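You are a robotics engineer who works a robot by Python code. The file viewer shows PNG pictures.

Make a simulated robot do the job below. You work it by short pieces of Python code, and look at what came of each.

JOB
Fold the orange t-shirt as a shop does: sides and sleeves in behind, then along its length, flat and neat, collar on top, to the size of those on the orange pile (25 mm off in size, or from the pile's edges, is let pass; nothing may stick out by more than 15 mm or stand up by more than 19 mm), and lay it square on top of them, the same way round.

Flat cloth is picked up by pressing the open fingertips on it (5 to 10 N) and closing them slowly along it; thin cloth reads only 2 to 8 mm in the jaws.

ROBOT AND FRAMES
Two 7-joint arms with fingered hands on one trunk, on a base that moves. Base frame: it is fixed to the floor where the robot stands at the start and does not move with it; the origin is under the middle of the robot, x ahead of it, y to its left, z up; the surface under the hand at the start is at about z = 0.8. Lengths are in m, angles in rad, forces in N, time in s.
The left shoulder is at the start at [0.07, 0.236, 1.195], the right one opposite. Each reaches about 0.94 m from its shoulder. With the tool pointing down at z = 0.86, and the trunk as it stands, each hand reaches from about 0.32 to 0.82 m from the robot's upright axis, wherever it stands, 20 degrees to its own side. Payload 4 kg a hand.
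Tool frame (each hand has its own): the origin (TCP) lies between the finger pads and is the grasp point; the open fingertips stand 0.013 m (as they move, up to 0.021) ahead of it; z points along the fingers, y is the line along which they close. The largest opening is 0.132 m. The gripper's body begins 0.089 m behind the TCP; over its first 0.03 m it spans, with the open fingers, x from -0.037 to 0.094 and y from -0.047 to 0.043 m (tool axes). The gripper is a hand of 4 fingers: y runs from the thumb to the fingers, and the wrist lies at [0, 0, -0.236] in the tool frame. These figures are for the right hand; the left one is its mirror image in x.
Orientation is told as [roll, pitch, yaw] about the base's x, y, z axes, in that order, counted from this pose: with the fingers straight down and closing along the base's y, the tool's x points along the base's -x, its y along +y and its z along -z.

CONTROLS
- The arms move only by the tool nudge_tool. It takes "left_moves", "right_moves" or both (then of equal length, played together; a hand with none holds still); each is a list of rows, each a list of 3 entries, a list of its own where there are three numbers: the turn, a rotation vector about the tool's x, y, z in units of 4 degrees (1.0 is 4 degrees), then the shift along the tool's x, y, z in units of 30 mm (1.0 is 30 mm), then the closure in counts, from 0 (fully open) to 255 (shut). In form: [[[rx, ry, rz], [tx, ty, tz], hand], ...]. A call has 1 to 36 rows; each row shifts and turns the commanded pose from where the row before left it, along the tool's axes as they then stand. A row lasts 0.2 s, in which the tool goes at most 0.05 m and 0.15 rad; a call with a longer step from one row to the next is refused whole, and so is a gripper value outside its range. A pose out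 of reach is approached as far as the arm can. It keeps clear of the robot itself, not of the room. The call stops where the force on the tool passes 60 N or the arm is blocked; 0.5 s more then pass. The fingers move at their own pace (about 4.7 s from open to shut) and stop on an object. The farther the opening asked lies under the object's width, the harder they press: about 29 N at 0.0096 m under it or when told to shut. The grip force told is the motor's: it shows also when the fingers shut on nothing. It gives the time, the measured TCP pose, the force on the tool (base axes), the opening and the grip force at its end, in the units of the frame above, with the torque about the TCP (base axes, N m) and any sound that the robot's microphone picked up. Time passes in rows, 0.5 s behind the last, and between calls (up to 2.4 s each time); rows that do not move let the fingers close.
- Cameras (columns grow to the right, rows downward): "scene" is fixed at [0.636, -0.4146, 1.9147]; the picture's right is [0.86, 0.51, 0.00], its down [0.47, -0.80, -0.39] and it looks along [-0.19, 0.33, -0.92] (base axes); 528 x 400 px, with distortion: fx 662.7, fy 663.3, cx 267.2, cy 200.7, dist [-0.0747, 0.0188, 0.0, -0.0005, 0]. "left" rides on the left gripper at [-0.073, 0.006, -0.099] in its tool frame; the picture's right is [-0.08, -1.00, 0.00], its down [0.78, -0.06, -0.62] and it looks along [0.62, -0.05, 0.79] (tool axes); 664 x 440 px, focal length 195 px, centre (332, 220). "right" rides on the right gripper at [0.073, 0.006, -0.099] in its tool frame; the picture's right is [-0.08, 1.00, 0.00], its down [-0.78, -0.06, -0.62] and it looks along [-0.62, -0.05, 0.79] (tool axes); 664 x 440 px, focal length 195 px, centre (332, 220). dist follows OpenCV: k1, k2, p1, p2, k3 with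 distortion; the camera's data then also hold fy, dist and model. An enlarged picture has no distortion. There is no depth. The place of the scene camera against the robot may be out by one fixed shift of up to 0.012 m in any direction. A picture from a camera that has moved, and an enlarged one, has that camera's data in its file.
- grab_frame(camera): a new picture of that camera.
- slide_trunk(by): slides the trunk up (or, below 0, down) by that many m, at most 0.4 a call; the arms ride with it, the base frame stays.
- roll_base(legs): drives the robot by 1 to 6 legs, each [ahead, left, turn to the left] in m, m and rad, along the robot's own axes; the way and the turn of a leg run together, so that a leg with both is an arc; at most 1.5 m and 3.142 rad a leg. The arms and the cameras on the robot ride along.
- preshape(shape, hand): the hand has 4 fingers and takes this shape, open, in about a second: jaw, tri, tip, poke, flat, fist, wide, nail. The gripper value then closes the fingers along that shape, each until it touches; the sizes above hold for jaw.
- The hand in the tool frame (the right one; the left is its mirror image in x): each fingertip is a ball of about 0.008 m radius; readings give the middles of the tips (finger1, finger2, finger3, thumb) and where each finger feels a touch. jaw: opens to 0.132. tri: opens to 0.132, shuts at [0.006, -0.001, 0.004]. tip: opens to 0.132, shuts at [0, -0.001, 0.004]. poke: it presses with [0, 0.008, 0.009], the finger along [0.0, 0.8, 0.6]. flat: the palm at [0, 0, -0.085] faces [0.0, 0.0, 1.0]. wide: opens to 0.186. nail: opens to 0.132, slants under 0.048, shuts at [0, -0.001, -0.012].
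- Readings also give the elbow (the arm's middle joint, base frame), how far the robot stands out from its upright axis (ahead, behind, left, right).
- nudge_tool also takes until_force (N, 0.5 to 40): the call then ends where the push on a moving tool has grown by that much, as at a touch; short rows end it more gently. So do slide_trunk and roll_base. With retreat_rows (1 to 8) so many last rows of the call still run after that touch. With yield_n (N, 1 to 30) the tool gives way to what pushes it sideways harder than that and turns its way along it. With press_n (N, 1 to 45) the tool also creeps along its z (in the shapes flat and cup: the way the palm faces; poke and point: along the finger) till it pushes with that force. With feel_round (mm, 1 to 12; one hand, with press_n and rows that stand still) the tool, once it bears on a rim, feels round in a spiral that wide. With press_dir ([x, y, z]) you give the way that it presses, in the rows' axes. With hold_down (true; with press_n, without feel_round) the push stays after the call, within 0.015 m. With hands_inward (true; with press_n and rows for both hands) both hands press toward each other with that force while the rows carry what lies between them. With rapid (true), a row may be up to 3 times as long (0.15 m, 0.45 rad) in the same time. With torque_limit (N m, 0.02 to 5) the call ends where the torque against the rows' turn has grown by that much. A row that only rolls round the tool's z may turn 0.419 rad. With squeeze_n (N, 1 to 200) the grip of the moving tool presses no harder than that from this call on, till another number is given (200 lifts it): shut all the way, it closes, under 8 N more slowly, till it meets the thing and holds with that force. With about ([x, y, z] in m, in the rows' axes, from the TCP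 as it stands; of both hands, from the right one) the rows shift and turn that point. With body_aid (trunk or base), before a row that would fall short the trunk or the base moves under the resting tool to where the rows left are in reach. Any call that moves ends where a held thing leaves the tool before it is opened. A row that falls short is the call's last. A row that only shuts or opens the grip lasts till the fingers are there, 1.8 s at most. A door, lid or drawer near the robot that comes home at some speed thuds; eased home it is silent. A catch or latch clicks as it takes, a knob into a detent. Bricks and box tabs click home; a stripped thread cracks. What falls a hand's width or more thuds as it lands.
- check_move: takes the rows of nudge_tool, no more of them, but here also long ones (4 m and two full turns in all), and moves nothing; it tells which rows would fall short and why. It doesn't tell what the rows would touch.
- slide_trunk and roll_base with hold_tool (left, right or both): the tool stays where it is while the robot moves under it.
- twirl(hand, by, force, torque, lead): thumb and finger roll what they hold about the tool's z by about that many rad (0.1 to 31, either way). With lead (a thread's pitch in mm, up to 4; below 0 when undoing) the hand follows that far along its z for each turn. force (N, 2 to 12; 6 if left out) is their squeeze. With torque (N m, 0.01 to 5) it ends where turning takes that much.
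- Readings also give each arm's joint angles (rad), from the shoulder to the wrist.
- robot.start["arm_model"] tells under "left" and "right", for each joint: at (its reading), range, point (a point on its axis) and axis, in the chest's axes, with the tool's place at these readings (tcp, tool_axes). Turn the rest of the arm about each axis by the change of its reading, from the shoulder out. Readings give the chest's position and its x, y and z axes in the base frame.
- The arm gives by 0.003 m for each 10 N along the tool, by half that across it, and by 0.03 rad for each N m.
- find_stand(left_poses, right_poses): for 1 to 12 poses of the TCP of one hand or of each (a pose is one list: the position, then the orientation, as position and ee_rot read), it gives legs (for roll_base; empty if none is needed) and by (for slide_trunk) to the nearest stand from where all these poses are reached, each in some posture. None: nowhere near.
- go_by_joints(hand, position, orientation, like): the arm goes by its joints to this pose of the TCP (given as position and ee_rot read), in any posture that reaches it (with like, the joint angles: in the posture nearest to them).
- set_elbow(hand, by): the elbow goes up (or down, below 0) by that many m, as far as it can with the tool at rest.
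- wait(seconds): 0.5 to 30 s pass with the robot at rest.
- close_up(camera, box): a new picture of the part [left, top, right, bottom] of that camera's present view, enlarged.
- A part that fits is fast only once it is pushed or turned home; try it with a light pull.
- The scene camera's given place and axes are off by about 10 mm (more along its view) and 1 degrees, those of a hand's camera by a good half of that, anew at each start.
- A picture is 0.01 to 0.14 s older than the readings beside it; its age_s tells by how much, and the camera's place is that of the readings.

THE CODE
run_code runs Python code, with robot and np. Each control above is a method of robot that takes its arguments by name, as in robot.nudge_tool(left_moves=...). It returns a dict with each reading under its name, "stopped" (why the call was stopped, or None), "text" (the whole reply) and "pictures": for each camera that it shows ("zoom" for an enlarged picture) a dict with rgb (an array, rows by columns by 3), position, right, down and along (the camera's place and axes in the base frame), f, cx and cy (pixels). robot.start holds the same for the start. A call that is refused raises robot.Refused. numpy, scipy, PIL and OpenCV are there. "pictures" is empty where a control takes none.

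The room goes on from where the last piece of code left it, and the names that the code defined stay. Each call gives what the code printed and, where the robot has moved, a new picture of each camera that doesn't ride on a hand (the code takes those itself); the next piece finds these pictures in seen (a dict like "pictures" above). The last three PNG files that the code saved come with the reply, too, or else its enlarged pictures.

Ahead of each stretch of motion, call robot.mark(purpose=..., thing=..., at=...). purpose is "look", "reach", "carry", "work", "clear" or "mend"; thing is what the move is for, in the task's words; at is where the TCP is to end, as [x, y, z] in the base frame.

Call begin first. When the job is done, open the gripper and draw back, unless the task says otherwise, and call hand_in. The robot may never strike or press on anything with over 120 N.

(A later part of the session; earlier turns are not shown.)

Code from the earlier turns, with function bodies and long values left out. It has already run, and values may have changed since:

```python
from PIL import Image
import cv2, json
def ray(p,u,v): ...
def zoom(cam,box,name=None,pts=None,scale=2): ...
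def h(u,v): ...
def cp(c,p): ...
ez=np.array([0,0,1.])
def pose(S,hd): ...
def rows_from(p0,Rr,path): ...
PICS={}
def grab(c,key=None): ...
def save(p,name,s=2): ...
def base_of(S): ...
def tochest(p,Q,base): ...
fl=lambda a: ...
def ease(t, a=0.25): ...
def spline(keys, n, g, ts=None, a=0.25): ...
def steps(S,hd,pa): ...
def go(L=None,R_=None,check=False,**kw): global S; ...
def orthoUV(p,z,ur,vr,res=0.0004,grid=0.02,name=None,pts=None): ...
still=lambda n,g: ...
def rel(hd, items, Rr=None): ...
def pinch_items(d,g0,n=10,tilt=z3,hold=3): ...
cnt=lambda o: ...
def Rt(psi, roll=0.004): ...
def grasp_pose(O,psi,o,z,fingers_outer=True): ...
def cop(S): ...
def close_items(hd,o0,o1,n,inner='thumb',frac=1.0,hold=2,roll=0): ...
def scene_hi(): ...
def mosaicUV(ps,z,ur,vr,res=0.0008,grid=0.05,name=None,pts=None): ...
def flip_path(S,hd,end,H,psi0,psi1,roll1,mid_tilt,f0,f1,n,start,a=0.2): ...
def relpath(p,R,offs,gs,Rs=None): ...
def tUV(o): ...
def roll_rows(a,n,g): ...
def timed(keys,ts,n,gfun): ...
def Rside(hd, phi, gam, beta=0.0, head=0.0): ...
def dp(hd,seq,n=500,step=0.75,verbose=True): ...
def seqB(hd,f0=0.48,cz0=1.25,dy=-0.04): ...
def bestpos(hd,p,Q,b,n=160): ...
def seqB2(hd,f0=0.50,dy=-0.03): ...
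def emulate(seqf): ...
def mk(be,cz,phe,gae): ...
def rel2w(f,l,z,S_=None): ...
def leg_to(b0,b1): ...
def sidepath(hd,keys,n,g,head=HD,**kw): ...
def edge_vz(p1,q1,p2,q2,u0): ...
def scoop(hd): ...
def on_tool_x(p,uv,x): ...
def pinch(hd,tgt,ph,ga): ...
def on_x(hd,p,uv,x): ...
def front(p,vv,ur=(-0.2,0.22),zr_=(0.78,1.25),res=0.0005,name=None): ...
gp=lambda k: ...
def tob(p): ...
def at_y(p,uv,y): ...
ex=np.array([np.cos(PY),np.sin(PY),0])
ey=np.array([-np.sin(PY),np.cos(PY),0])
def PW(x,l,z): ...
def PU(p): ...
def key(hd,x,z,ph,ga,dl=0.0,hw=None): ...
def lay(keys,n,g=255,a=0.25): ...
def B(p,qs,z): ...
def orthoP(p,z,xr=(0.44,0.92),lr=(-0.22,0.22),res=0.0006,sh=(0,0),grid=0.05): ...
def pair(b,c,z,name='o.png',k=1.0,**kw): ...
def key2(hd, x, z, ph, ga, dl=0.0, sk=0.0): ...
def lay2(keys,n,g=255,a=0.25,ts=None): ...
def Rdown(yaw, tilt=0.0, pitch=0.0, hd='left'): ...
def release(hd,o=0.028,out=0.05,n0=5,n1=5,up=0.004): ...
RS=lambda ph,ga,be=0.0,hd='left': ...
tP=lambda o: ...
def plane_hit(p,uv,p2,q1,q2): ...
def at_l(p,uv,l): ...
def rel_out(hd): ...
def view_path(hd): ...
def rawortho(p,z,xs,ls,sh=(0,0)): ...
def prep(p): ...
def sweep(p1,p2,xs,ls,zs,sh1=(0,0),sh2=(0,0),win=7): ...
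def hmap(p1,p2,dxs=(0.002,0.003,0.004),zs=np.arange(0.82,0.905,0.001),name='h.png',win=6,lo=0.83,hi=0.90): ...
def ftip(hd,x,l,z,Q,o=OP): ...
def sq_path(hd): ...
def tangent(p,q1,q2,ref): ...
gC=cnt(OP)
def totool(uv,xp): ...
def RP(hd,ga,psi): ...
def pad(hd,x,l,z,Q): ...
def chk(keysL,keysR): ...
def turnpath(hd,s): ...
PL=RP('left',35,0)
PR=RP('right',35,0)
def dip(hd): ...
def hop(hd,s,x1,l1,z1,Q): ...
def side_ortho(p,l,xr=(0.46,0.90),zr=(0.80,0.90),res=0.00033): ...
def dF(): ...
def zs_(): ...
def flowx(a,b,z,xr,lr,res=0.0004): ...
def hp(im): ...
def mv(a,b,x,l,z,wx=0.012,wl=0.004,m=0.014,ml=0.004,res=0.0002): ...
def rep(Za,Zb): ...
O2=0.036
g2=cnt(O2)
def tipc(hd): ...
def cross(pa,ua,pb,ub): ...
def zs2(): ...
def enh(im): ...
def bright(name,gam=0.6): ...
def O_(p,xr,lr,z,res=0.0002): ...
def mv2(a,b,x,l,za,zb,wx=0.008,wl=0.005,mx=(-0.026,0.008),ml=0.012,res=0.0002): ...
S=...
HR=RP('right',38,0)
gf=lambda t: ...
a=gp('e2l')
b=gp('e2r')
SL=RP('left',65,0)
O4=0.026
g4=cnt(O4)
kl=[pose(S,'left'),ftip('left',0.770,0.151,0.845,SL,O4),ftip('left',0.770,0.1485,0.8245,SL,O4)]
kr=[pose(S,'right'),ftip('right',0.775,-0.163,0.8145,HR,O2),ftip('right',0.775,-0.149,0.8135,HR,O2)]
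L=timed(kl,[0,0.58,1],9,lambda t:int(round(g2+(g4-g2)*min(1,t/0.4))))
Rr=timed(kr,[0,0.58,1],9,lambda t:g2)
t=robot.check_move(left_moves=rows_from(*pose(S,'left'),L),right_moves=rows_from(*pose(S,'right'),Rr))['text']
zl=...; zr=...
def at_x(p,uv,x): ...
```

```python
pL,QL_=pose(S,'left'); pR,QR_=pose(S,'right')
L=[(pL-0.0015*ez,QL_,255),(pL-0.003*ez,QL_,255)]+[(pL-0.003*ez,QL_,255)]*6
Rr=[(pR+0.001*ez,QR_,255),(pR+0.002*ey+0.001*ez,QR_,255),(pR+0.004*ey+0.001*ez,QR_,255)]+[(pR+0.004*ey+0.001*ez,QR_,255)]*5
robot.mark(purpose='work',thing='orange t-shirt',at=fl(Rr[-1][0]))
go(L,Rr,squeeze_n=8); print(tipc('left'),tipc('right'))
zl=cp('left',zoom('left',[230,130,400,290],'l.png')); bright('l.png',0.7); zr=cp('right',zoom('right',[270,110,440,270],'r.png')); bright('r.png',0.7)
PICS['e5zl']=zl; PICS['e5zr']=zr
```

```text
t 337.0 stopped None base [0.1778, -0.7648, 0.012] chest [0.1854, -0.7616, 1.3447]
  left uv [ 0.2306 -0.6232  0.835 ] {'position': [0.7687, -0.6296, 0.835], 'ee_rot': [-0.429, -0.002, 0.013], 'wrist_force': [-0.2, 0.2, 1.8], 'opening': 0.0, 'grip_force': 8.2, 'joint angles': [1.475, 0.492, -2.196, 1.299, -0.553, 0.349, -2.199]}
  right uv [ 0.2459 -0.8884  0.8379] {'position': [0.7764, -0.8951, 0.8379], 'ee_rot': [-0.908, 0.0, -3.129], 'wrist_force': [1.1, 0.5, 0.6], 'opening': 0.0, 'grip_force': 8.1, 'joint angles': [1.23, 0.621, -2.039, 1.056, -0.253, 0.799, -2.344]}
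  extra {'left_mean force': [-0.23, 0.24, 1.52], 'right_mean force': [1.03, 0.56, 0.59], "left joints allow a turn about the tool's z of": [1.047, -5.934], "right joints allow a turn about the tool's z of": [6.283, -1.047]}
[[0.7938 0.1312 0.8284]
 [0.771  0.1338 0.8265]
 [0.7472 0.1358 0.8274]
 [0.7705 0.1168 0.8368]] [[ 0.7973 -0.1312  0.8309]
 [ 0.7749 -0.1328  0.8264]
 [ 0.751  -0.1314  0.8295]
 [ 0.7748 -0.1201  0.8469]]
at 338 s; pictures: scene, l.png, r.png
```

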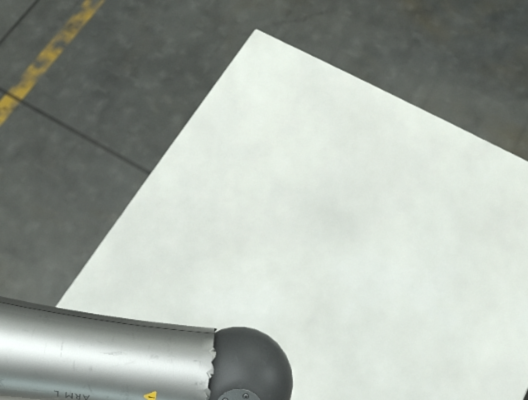

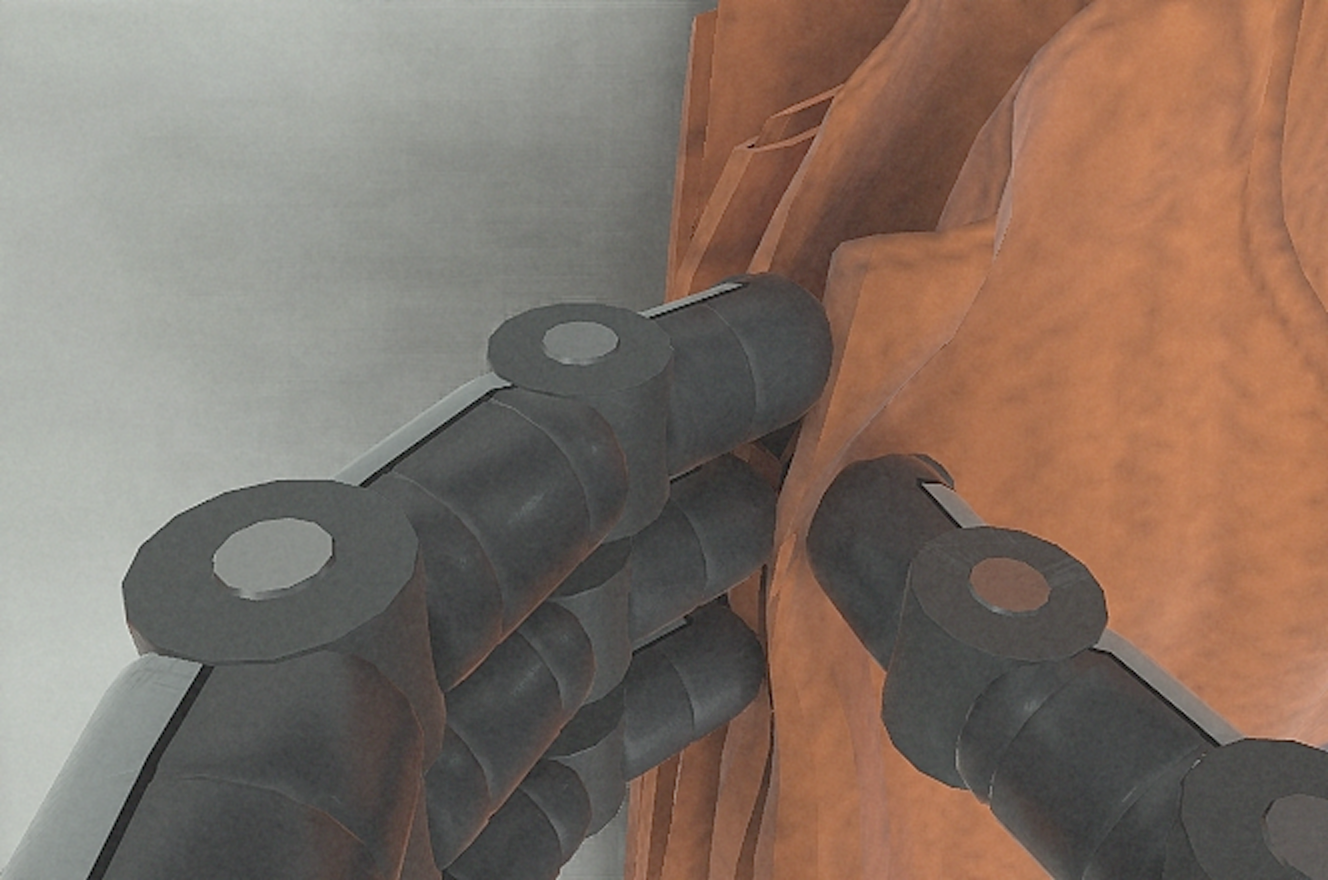

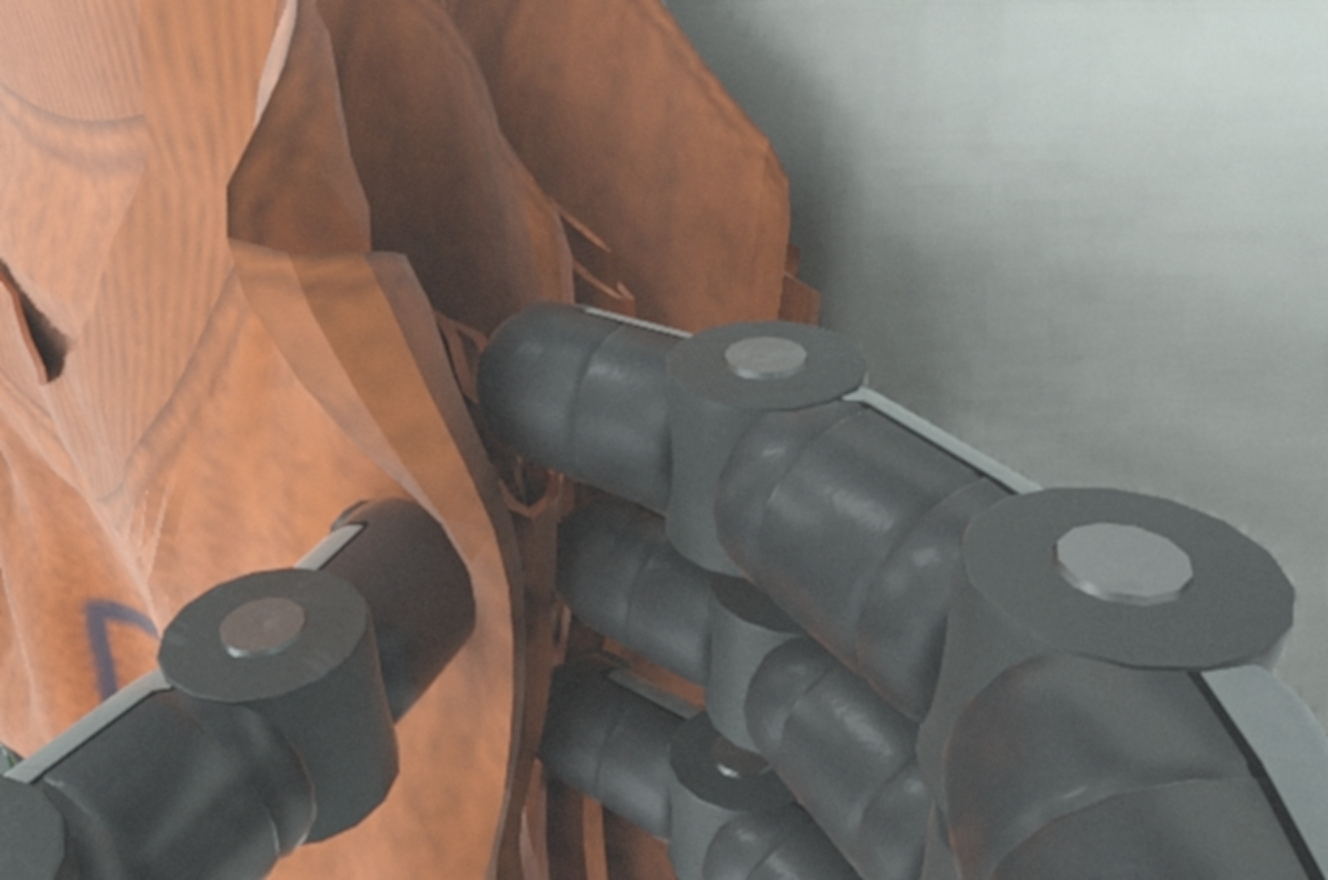

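```python
pL,QL_=pose(S,'left'); pR,QR_=pose(S,'right')
L=spline([(pL,QL_),(pL+0.010*ez+0.004*ey,QL_)],4,255); Rr=spline([(pR,QR_),(pR+0.008*ez-0.002*ey,QR_)],4,255)
robot.mark(purpose='work',thing='orange t-shirt',at=fl(Rr[-1][0]))
go(L,Rr); print(tipc('left'),tipc('right'))
zl=cp('left',zoom('left',[230,110,400,330],'l.png')); bright('l.png',0.7); zr=cp('right',zoom('right',[270,90,440,310],'r.png')); bright('r.png',0.7)
PICS['e6zl']=zl; PICS['e6zr']=zr
pl=grab('left','e6l'); pr=grab('right','e6r'); save(pl,'l2.png')
```

```text
t 338.8 stopped None base [0.1778, -0.7649, 0.012] chest [0.1856, -0.7617, 1.3446]
  left uv [ 0.2308 -0.6207  0.8447] {'position': [0.769, -0.6271, 0.8447], 'ee_rot': [-0.429, -0.002, 0.013], 'wrist_force': [-0.3, -0.9, 0.0], 'opening': 0.0, 'grip_force': 8.3, 'joint angles': [1.496, 0.508, -2.194, 1.321, -0.565, 0.351, -2.197]}
  right uv [ 0.2465 -0.8899  0.8457] {'position': [0.7769, -0.8966, 0.8457], 'ee_rot': [-0.908, 0.0, -3.129], 'wrist_force': [1.3, 1.2, 0.2], 'opening': 0.0, 'grip_force': 7.6, 'joint angles': [1.25, 0.637, -2.04, 1.082, -0.262, 0.792, -2.342]}
  extra {"left joints allow a turn about the tool's z of": [1.047, -5.934], "right joints allow a turn about the tool's z of": [6.283, -1.047]}
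[[0.794  0.1333 0.8391]
 [0.7703 0.1374 0.8352]
 [0.7481 0.1361 0.838 ]
 [0.7709 0.1193 0.8465]] [[ 0.7976 -0.1336  0.8395]
 [ 0.7749 -0.136   0.8334]
 [ 0.7521 -0.1332  0.8386]
 [ 0.7753 -0.1216  0.8542]]
at 339 s; pictures: scene, l.png, r.png, l2.png
```

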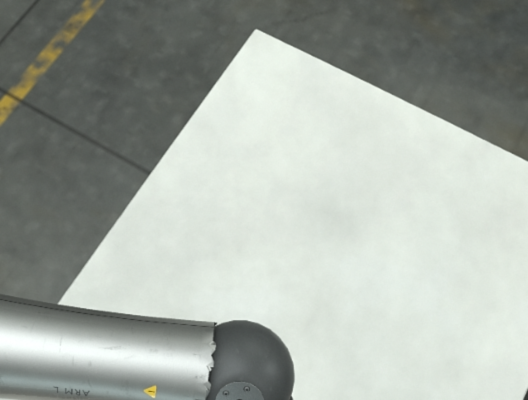

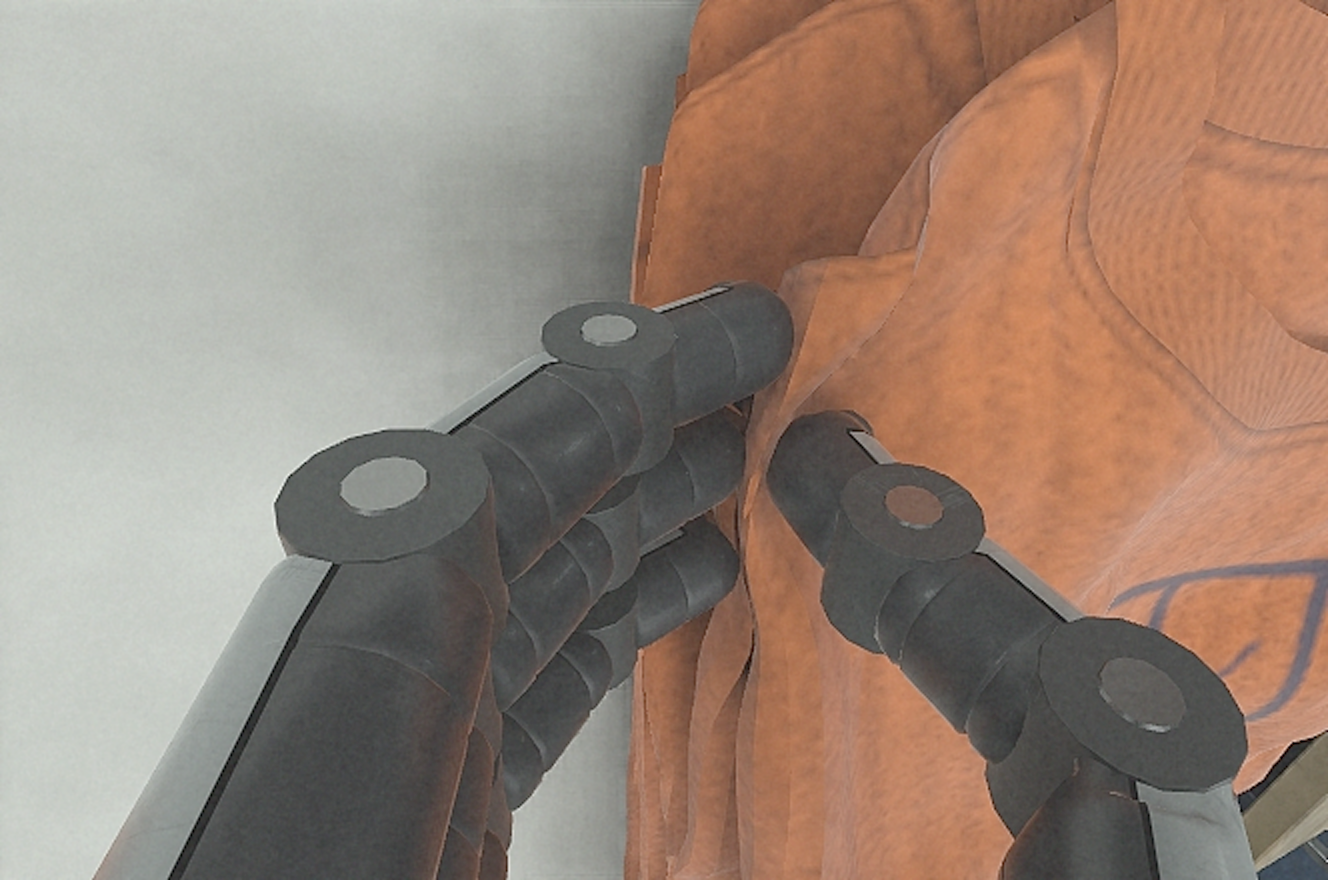

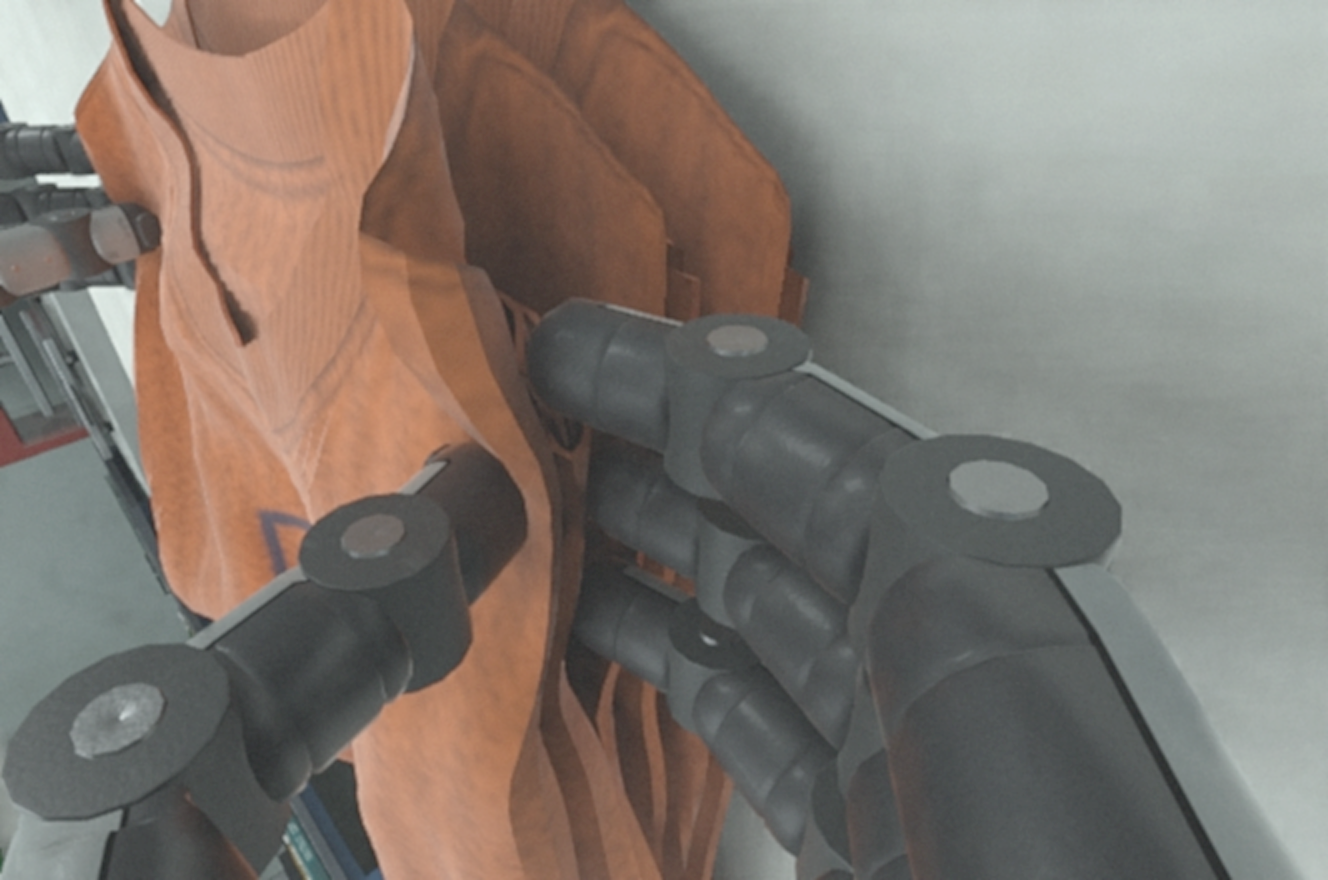

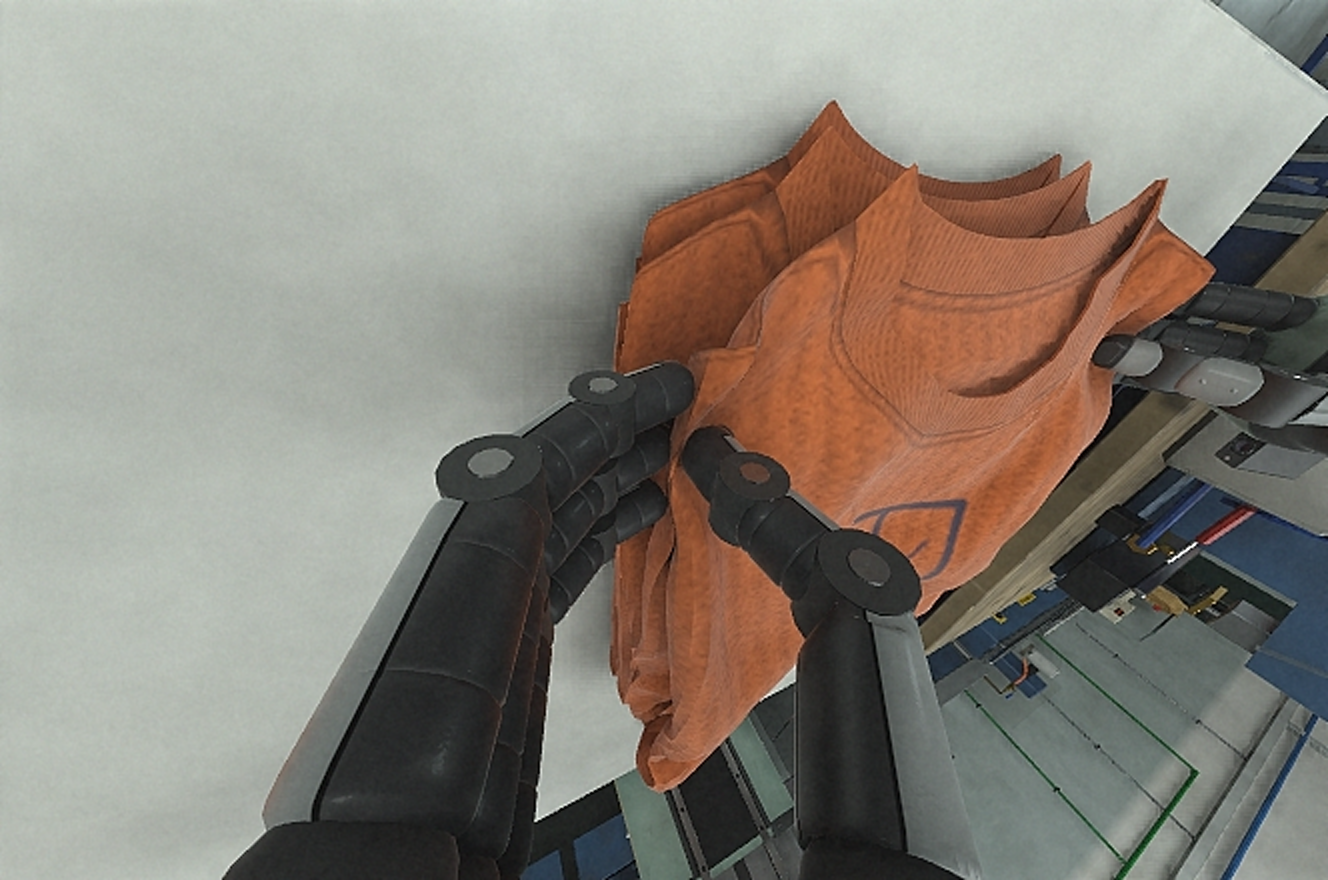

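```python
pL,QL_=pose(S,'left'); pR,QR_=pose(S,'right')
ref={'l':gp('e6l'),'r':gp('e6r')}
L=spline([(pL,QL_),(pL+0.017*ex+0.003*ey+0.002*ez,QL_)],7,255); Rr=spline([(pR,QR_),(pR+0.012*ex+0.001*ey+0.002*ez,QR_)],7,255)
robot.mark(purpose='carry',thing='orange t-shirt',at=fl(Rr[-1][0]))
go(L,Rr); print(tipc('left'),tipc('right'))
zl=cp('left',zoom('left',[230,110,400,330],'l.png')); bright('l.png',0.7)
pl=grab('left','e7l'); pr=grab('right','e7r'); save(pl,'l2.png'); save(pr,'r.png')
```

```text
t 341.0 stopped None base [0.1778, -0.7648, 0.012] chest [0.1855, -0.7616, 1.3447]
  left uv [ 0.247  -0.6162  0.8466] {'position': [0.7853, -0.6231, 0.8466], 'ee_rot': [-0.429, -0.002, 0.013], 'wrist_force': [-1.0, -1.0, 0.0], 'opening': 0.0, 'grip_force': 8.2, 'joint angles': [1.494, 0.478, -2.197, 1.246, -0.571, 0.401, -2.211]}
  right uv [ 0.2581 -0.8887  0.8475] {'position': [0.7886, -0.8958, 0.8475], 'ee_rot': [-0.908, 0.0, -3.129], 'wrist_force': [0.6, 1.8, 0.0], 'opening': 0.0, 'grip_force': 7.6, 'joint angles': [1.25, 0.604, -2.04, 1.025, -0.265, 0.826, -2.335]}
  extra {"left joints allow a turn about the tool's z of": [1.047, -5.934], "right joints allow a turn about the tool's z of": [6.283, -1.222]}
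[[0.8103 0.1371 0.841 ]
 [0.7866 0.1412 0.8371]
 [0.7644 0.1399 0.8399]
 [0.7868 0.1231 0.8475]] [[ 0.8093 -0.1329  0.8413]
 [ 0.7866 -0.1353  0.8352]
 [ 0.7638 -0.1325  0.8404]
 [ 0.787  -0.1209  0.856 ]]
at 341 s; pictures: scene, l.png, l2.png, r.png
```

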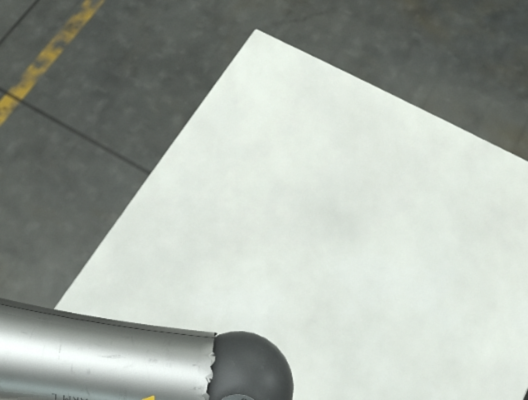

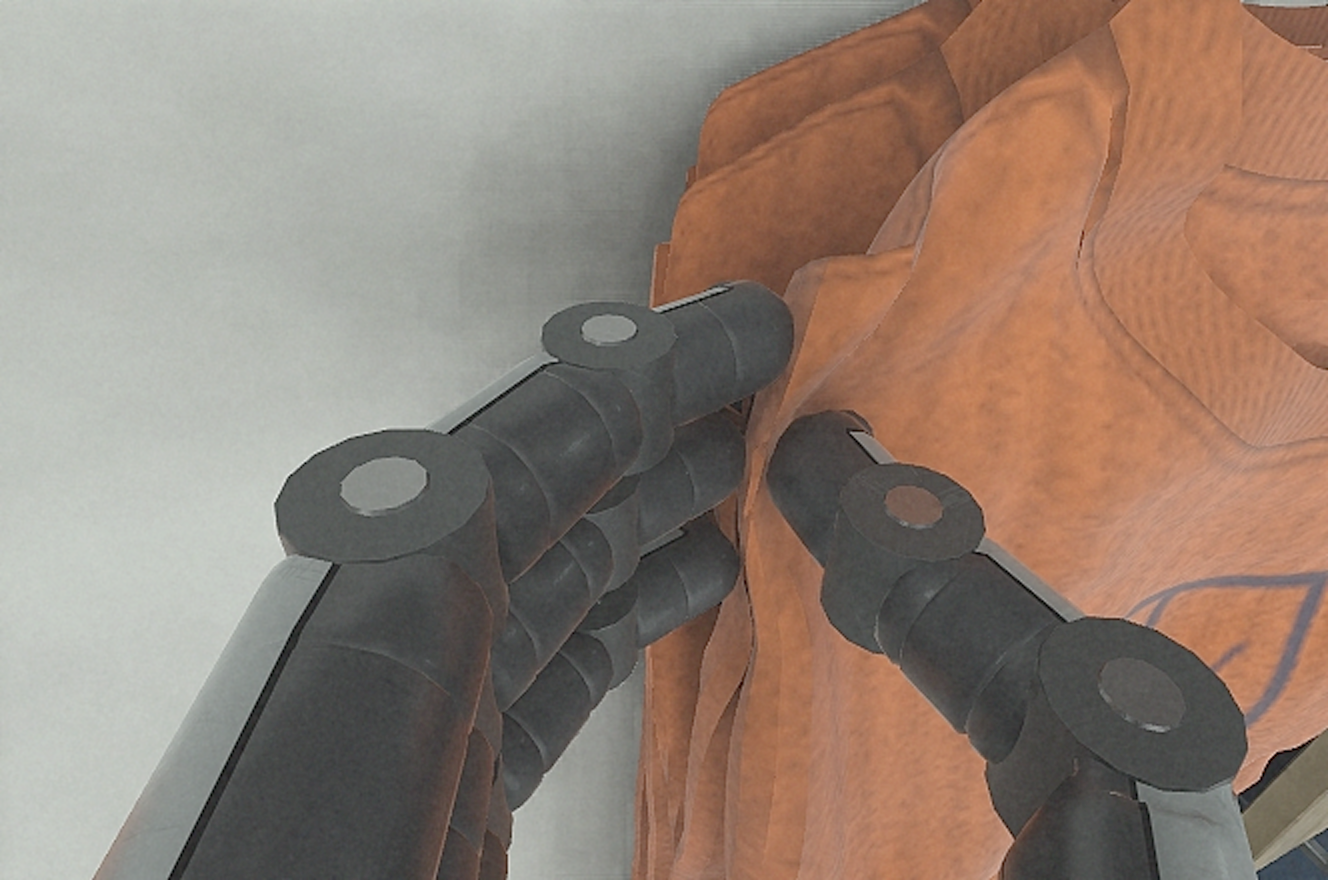

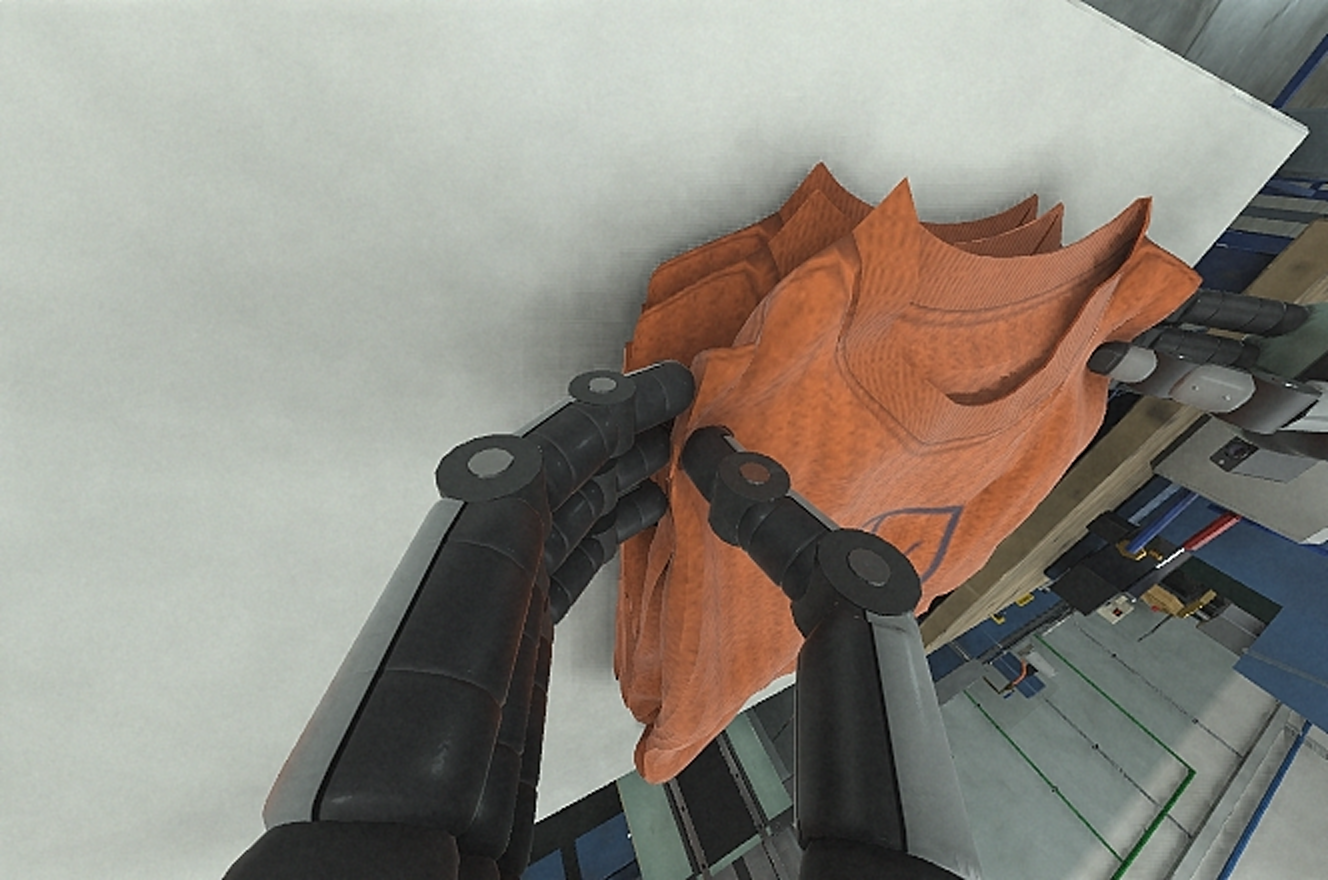

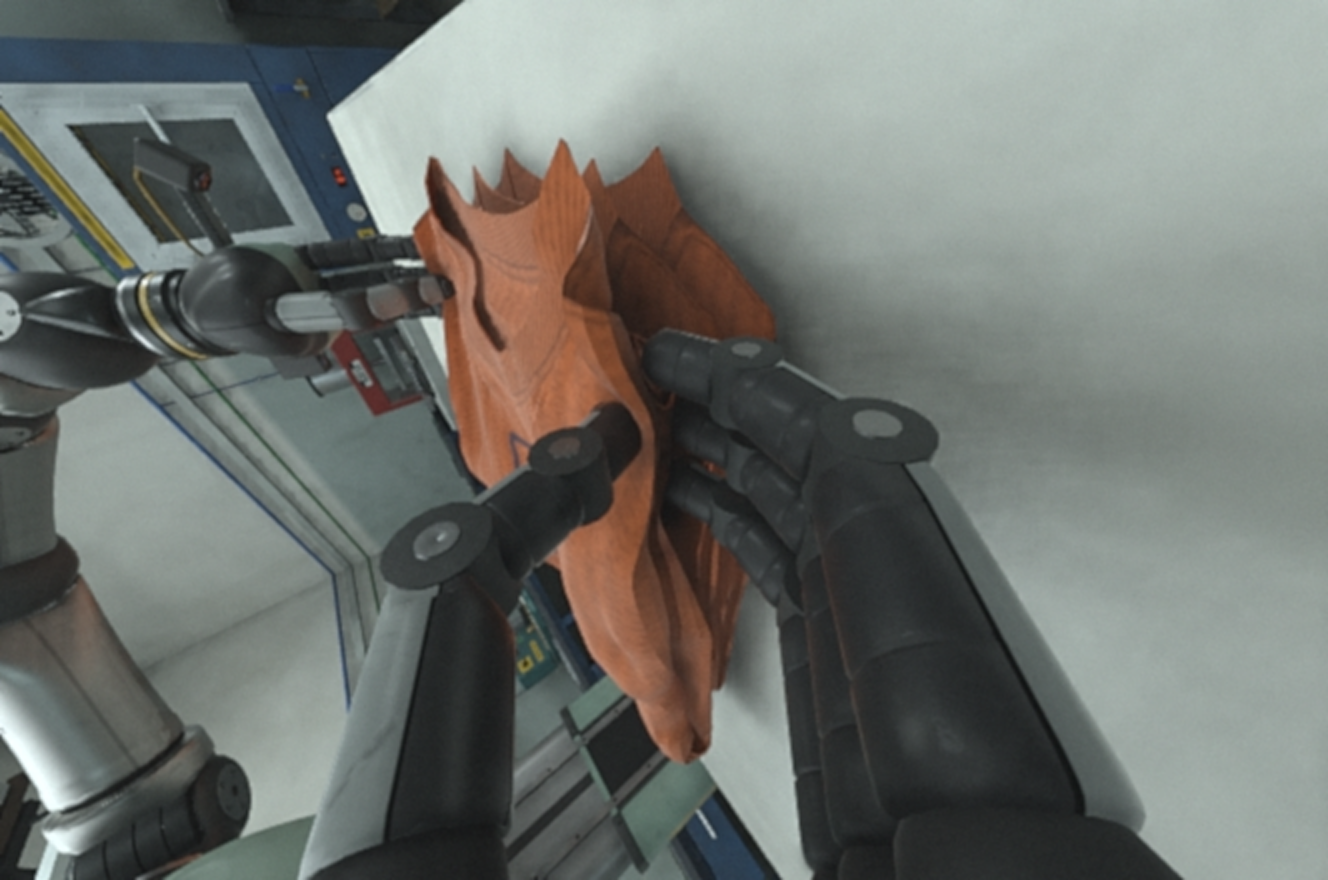

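```python
a,b=gp('e6l'),gp('e6r')
print('pile tip L',B(a,[(834,101)],0.803),B(pl,[(822,163)],0.803),'top shirt',B(a,[(830,127)],0.812),B(pl,[(820,190)],0.812),'R',B(a,[(1088,162)],0.812),B(pl,[(1061,204)],0.812))
print('logo corner',B(a,[(966,503)],0.843),B(pl,[(961,509)],0.843))
print('V',B(a,[(922,443)],0.84),B(pl,[(922,450)],0.84))
print('my tips',tP([(pl,h(907,178)),(pr,h(431,156))]),tP([(pl,h(1150,197)),(pr,h(562,139))]))
def crop(p,c,w=45,s=7): 
    u,v=int(c[0]/2),int(c[1]/2); return cv2.resize(p['rgb'][v-w:v+w-20,u-w:u+w],None,fx=s,fy=s,interpolation=cv2.INTER_CUBIC)
Image.fromarray(np.vstack([np.hstack([crop(a,(660,760)),crop(pl,(660,760))]),np.hstack([crop(b,(690,730)),crop(pr,(690,730))])])).save('o.png')
```

```text
pile tip L [(0.862, 0.066)] [(0.863, 0.066)] top shirt [(0.855, 0.073)] [(0.856, 0.073)] R [(0.854, -0.075)] [(0.854, -0.074)]
logo corner [(0.654, -0.117)] [(0.659, -0.12)]
V [(0.735, -0.016)] [(0.742, -0.021)]
my tips (array([0.8585, 0.0702, 0.8404]), [array([-2.4,  7.3]), array([-1.2, -3.9])]) (array([ 0.8591, -0.0824,  0.8374]), [array([-0.7,  1. ]), array([-0.3, -1.7])])
at 341 s; pictures: o.png
```

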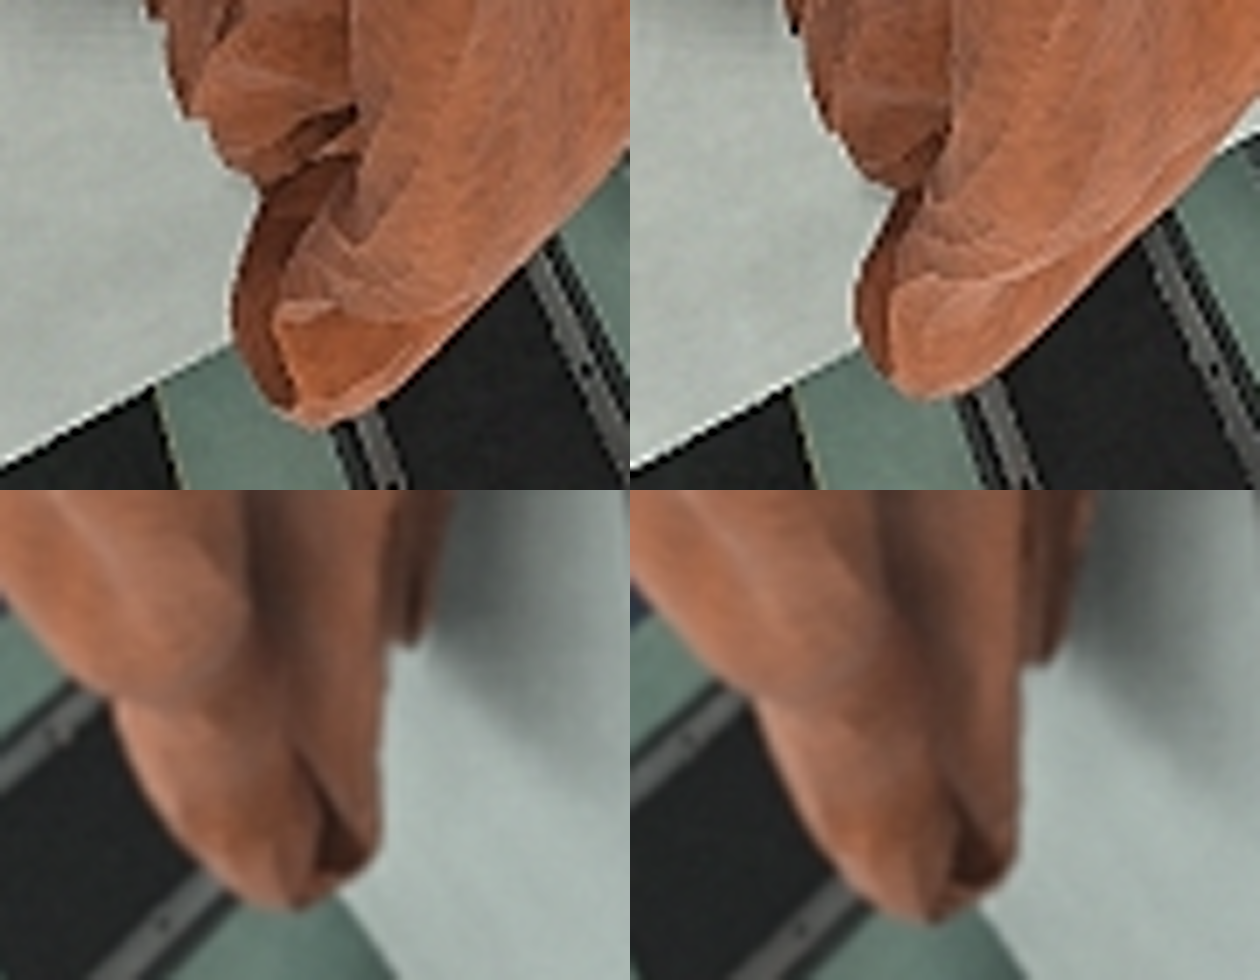

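```python
pL,QL_=pose(S,'left'); pR,QR_=pose(S,'right')
def zs3(): return dict(l=cp('left',zoom('left',[280,320,380,400])),l2=cp('left',zoom('left',[400,200,540,320])),r=cp('right',zoom('right',[280,300,390,390])))
Za=zs3()
L=spline([(pL,QL_),(pL+0.006*ex-0.001*ey,QL_)],4,255); Rr=spline([(pR,QR_),(pR+0.006*ex+0.001*ey,QR_)],4,255)
robot.mark(purpose='carry',thing='orange t-shirt',at=fl(Rr[-1][0]))
go(L,Rr)
Zb=zs3()
pl=grab('left','e8l'); pr=grab('right','e8r')
def rs(p): return cv2.resize(p['rgb'],(440,int(440*p['rgb'].shape[0]/p['rgb'].shape[1])),interpolation=cv2.INTER_CUBIC)
def pad_(im,H=380): return np.vstack([im,np.zeros((H-im.shape[0],im.shape[1],3),np.uint8)]) if im.shape[0]<H else im[:H]
Image.fromarray(np.vstack([np.hstack([pad_(rs(Z[k])) for k in('l','l2','r')]) for Z in(Za,Zb)])).save('o.png')
print('logo',mv2(Za['l2'],Zb['l2'],0.66,-0.10,0.843,0.843,wx=0.02,wl=0.025,mx=(-0.006,0.012),ml=0.008))
```

```text
t 342.2 stopped None base [0.1778, -0.7648, 0.012] chest [0.1856, -0.7616, 1.3447]
  left uv [ 0.2526 -0.6168  0.8467] {'position': [0.7909, -0.6238, 0.8467], 'ee_rot': [-0.429, -0.002, 0.013], 'wrist_force': [-1.1, -0.8, 0.0], 'opening': 0.0, 'grip_force': 8.2, 'joint angles': [1.491, 0.463, -2.197, 1.216, -0.572, 0.419, -2.215]}
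  right uv [ 0.2639 -0.8873  0.8473] {'position': [0.7944, -0.8946, 0.8473], 'ee_rot': [-0.908, 0.0, -3.129], 'wrist_force': [0.2, 1.5, 0.2], 'opening': 0.0, 'grip_force': 8.4, 'joint angles': [1.248, 0.586, -2.04, 0.991, -0.264, 0.841, -2.332]}
  extra {"left joints allow a turn about the tool's z of": [1.047, -5.934], "right joints allow a turn about the tool's z of": [6.283, -1.222]}
logo [(7.2, 3.2, 0.86), (8.2, 5.8, 0.8)]
at 345 s; pictures: scene, o.png
```

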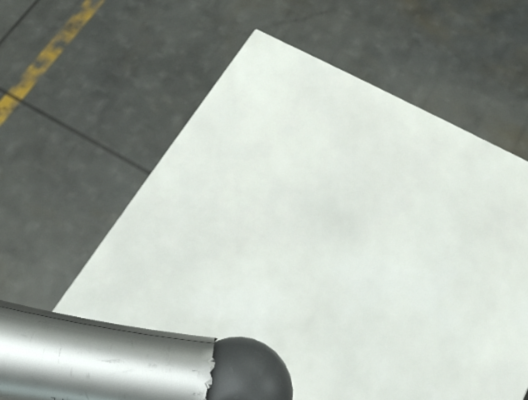

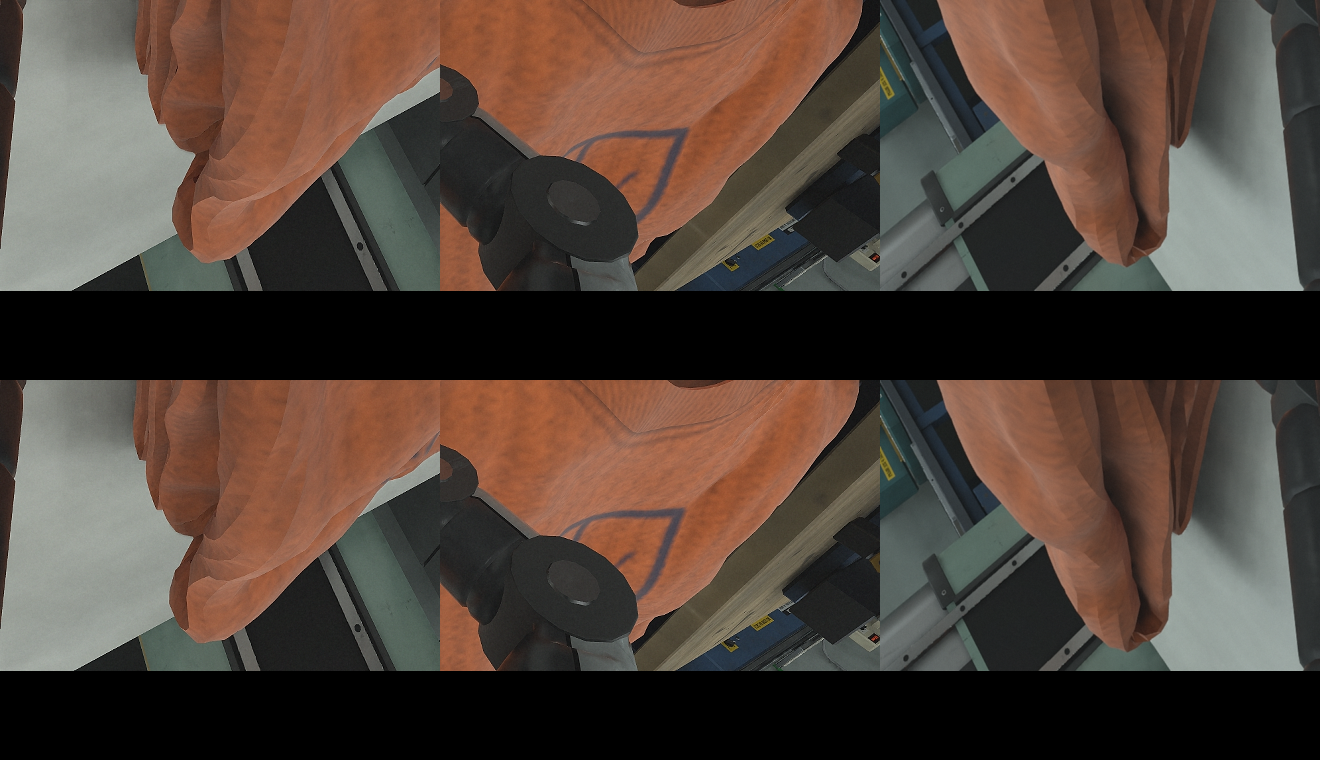

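```python
pL,QL_=pose(S,'left'); pR,QR_=pose(S,'right'); g5=cnt(0.02)
a1=pL-0.002*ex-0.005*ez; b1=pR-0.002*ex-0.003*ez-0.001*ey
L=[((pL+a1)/2,QL_,255),(a1,QL_,255),(a1,QL_,g5)]+[(a1,QL_,g5)]*3; Rr=[((pR+b1)/2,QR_,255),(b1,QR_,255),(b1,QR_,g5)]+[(b1,QR_,g5)]*3
robot.mark(purpose='clear',thing='orange t-shirt',at=fl(b1))
go(L,Rr)
kl=[pose(S,'left'),(a1+0.006*ey+0.010*ez,QL_),(a1+0.012*ey+0.045*ez,RP('left',55,0)),pad('left',0.79,0.118,0.905,PL)]
kr=[pose(S,'right'),(b1-0.022*ey+0.001*ez,QR_),(b1-0.030*ey+0.045*ez,QR_),pad('right',0.79,-0.122,0.905,PR)]
gf=lambda t:int(round(g5+(gC-g5)*np.clip((t-0.55)/0.2,0,1)))
L=timed(kl,[0,0.27,0.6,1],11,gf); Rr=timed(kr,[0,0.27,0.6,1],11,gf)
robot.mark(purpose='reach',thing='orange t-shirt',at=fl(Rr[-1][0]))
go(L,Rr)
pl=grab('left','f1l'); pr=grab('right','f1r'); save(pl,'l.png'); save(pr,'r.png')
```

```text
t 347.8 stopped None base [0.1778, -0.7648, 0.012] chest [0.1857, -0.7616, 1.3447]
  left uv [ 0.2512 -0.6171  0.842 ] {'position': [0.7895, -0.6241, 0.842], 'ee_rot': [-0.428, -0.002, 0.014], 'wrist_force': [-0.2, -0.1, 0.0], 'opening': 0.0206, 'grip_force': 0.1, 'joint angles': [1.482, 0.463, -2.197, 1.215, -0.567, 0.414, -2.217]}
  right uv [ 0.2628 -0.8887  0.8446] {'position': [0.7933, -0.8959, 0.8446], 'ee_rot': [-0.908, 0.0, -3.129], 'wrist_force': [0.9, 0.8, 0.3], 'opening': 0.02, 'grip_force': 0.0, 'joint angles': [1.241, 0.585, -2.04, 0.986, -0.26, 0.843, -2.334]}
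  extra {'left_mean force': [-0.23, -0.13, -0.03], 'right_mean force': [0.9, 0.72, 0.29], "left joints allow a turn about the tool's z of": [1.047, -5.934], "right joints allow a turn about the tool's z of": [6.283, -1.222]}
t 350.6 stopped None base [0.1778, -0.7648, 0.012] chest [0.1856, -0.7614, 1.3447]
  left uv [ 0.2525 -0.6637  0.9236] {'position': [0.7895, -0.6707, 0.9236], 'ee_rot': [-0.962, 0.0, 0.018], 'wrist_force': [-0.1, 0.1, -0.2], 'opening': 0.011, 'grip_force': 0.1, 'joint angles': [1.353, 0.654, -1.969, 1.251, -0.309, 0.714, -2.236]}
  right uv [ 0.2591 -0.8489  0.9234] {'position': [0.7907, -0.856, 0.9234], 'ee_rot': [-0.957, -0.002, -3.131], 'wrist_force': [0.8, 0.9, 0.2], 'opening': 0.0125, 'grip_force': 0.1, 'joint angles': [1.365, 0.672, -1.99, 1.243, -0.312, 0.744, -2.25]}
  extra {"left joints allow a turn about the tool's z of": [1.222, -6.109], "right joints allow a turn about the tool's z of": [6.109, -1.222]}
at 351 s; pictures: scene, l.png, r.png
```

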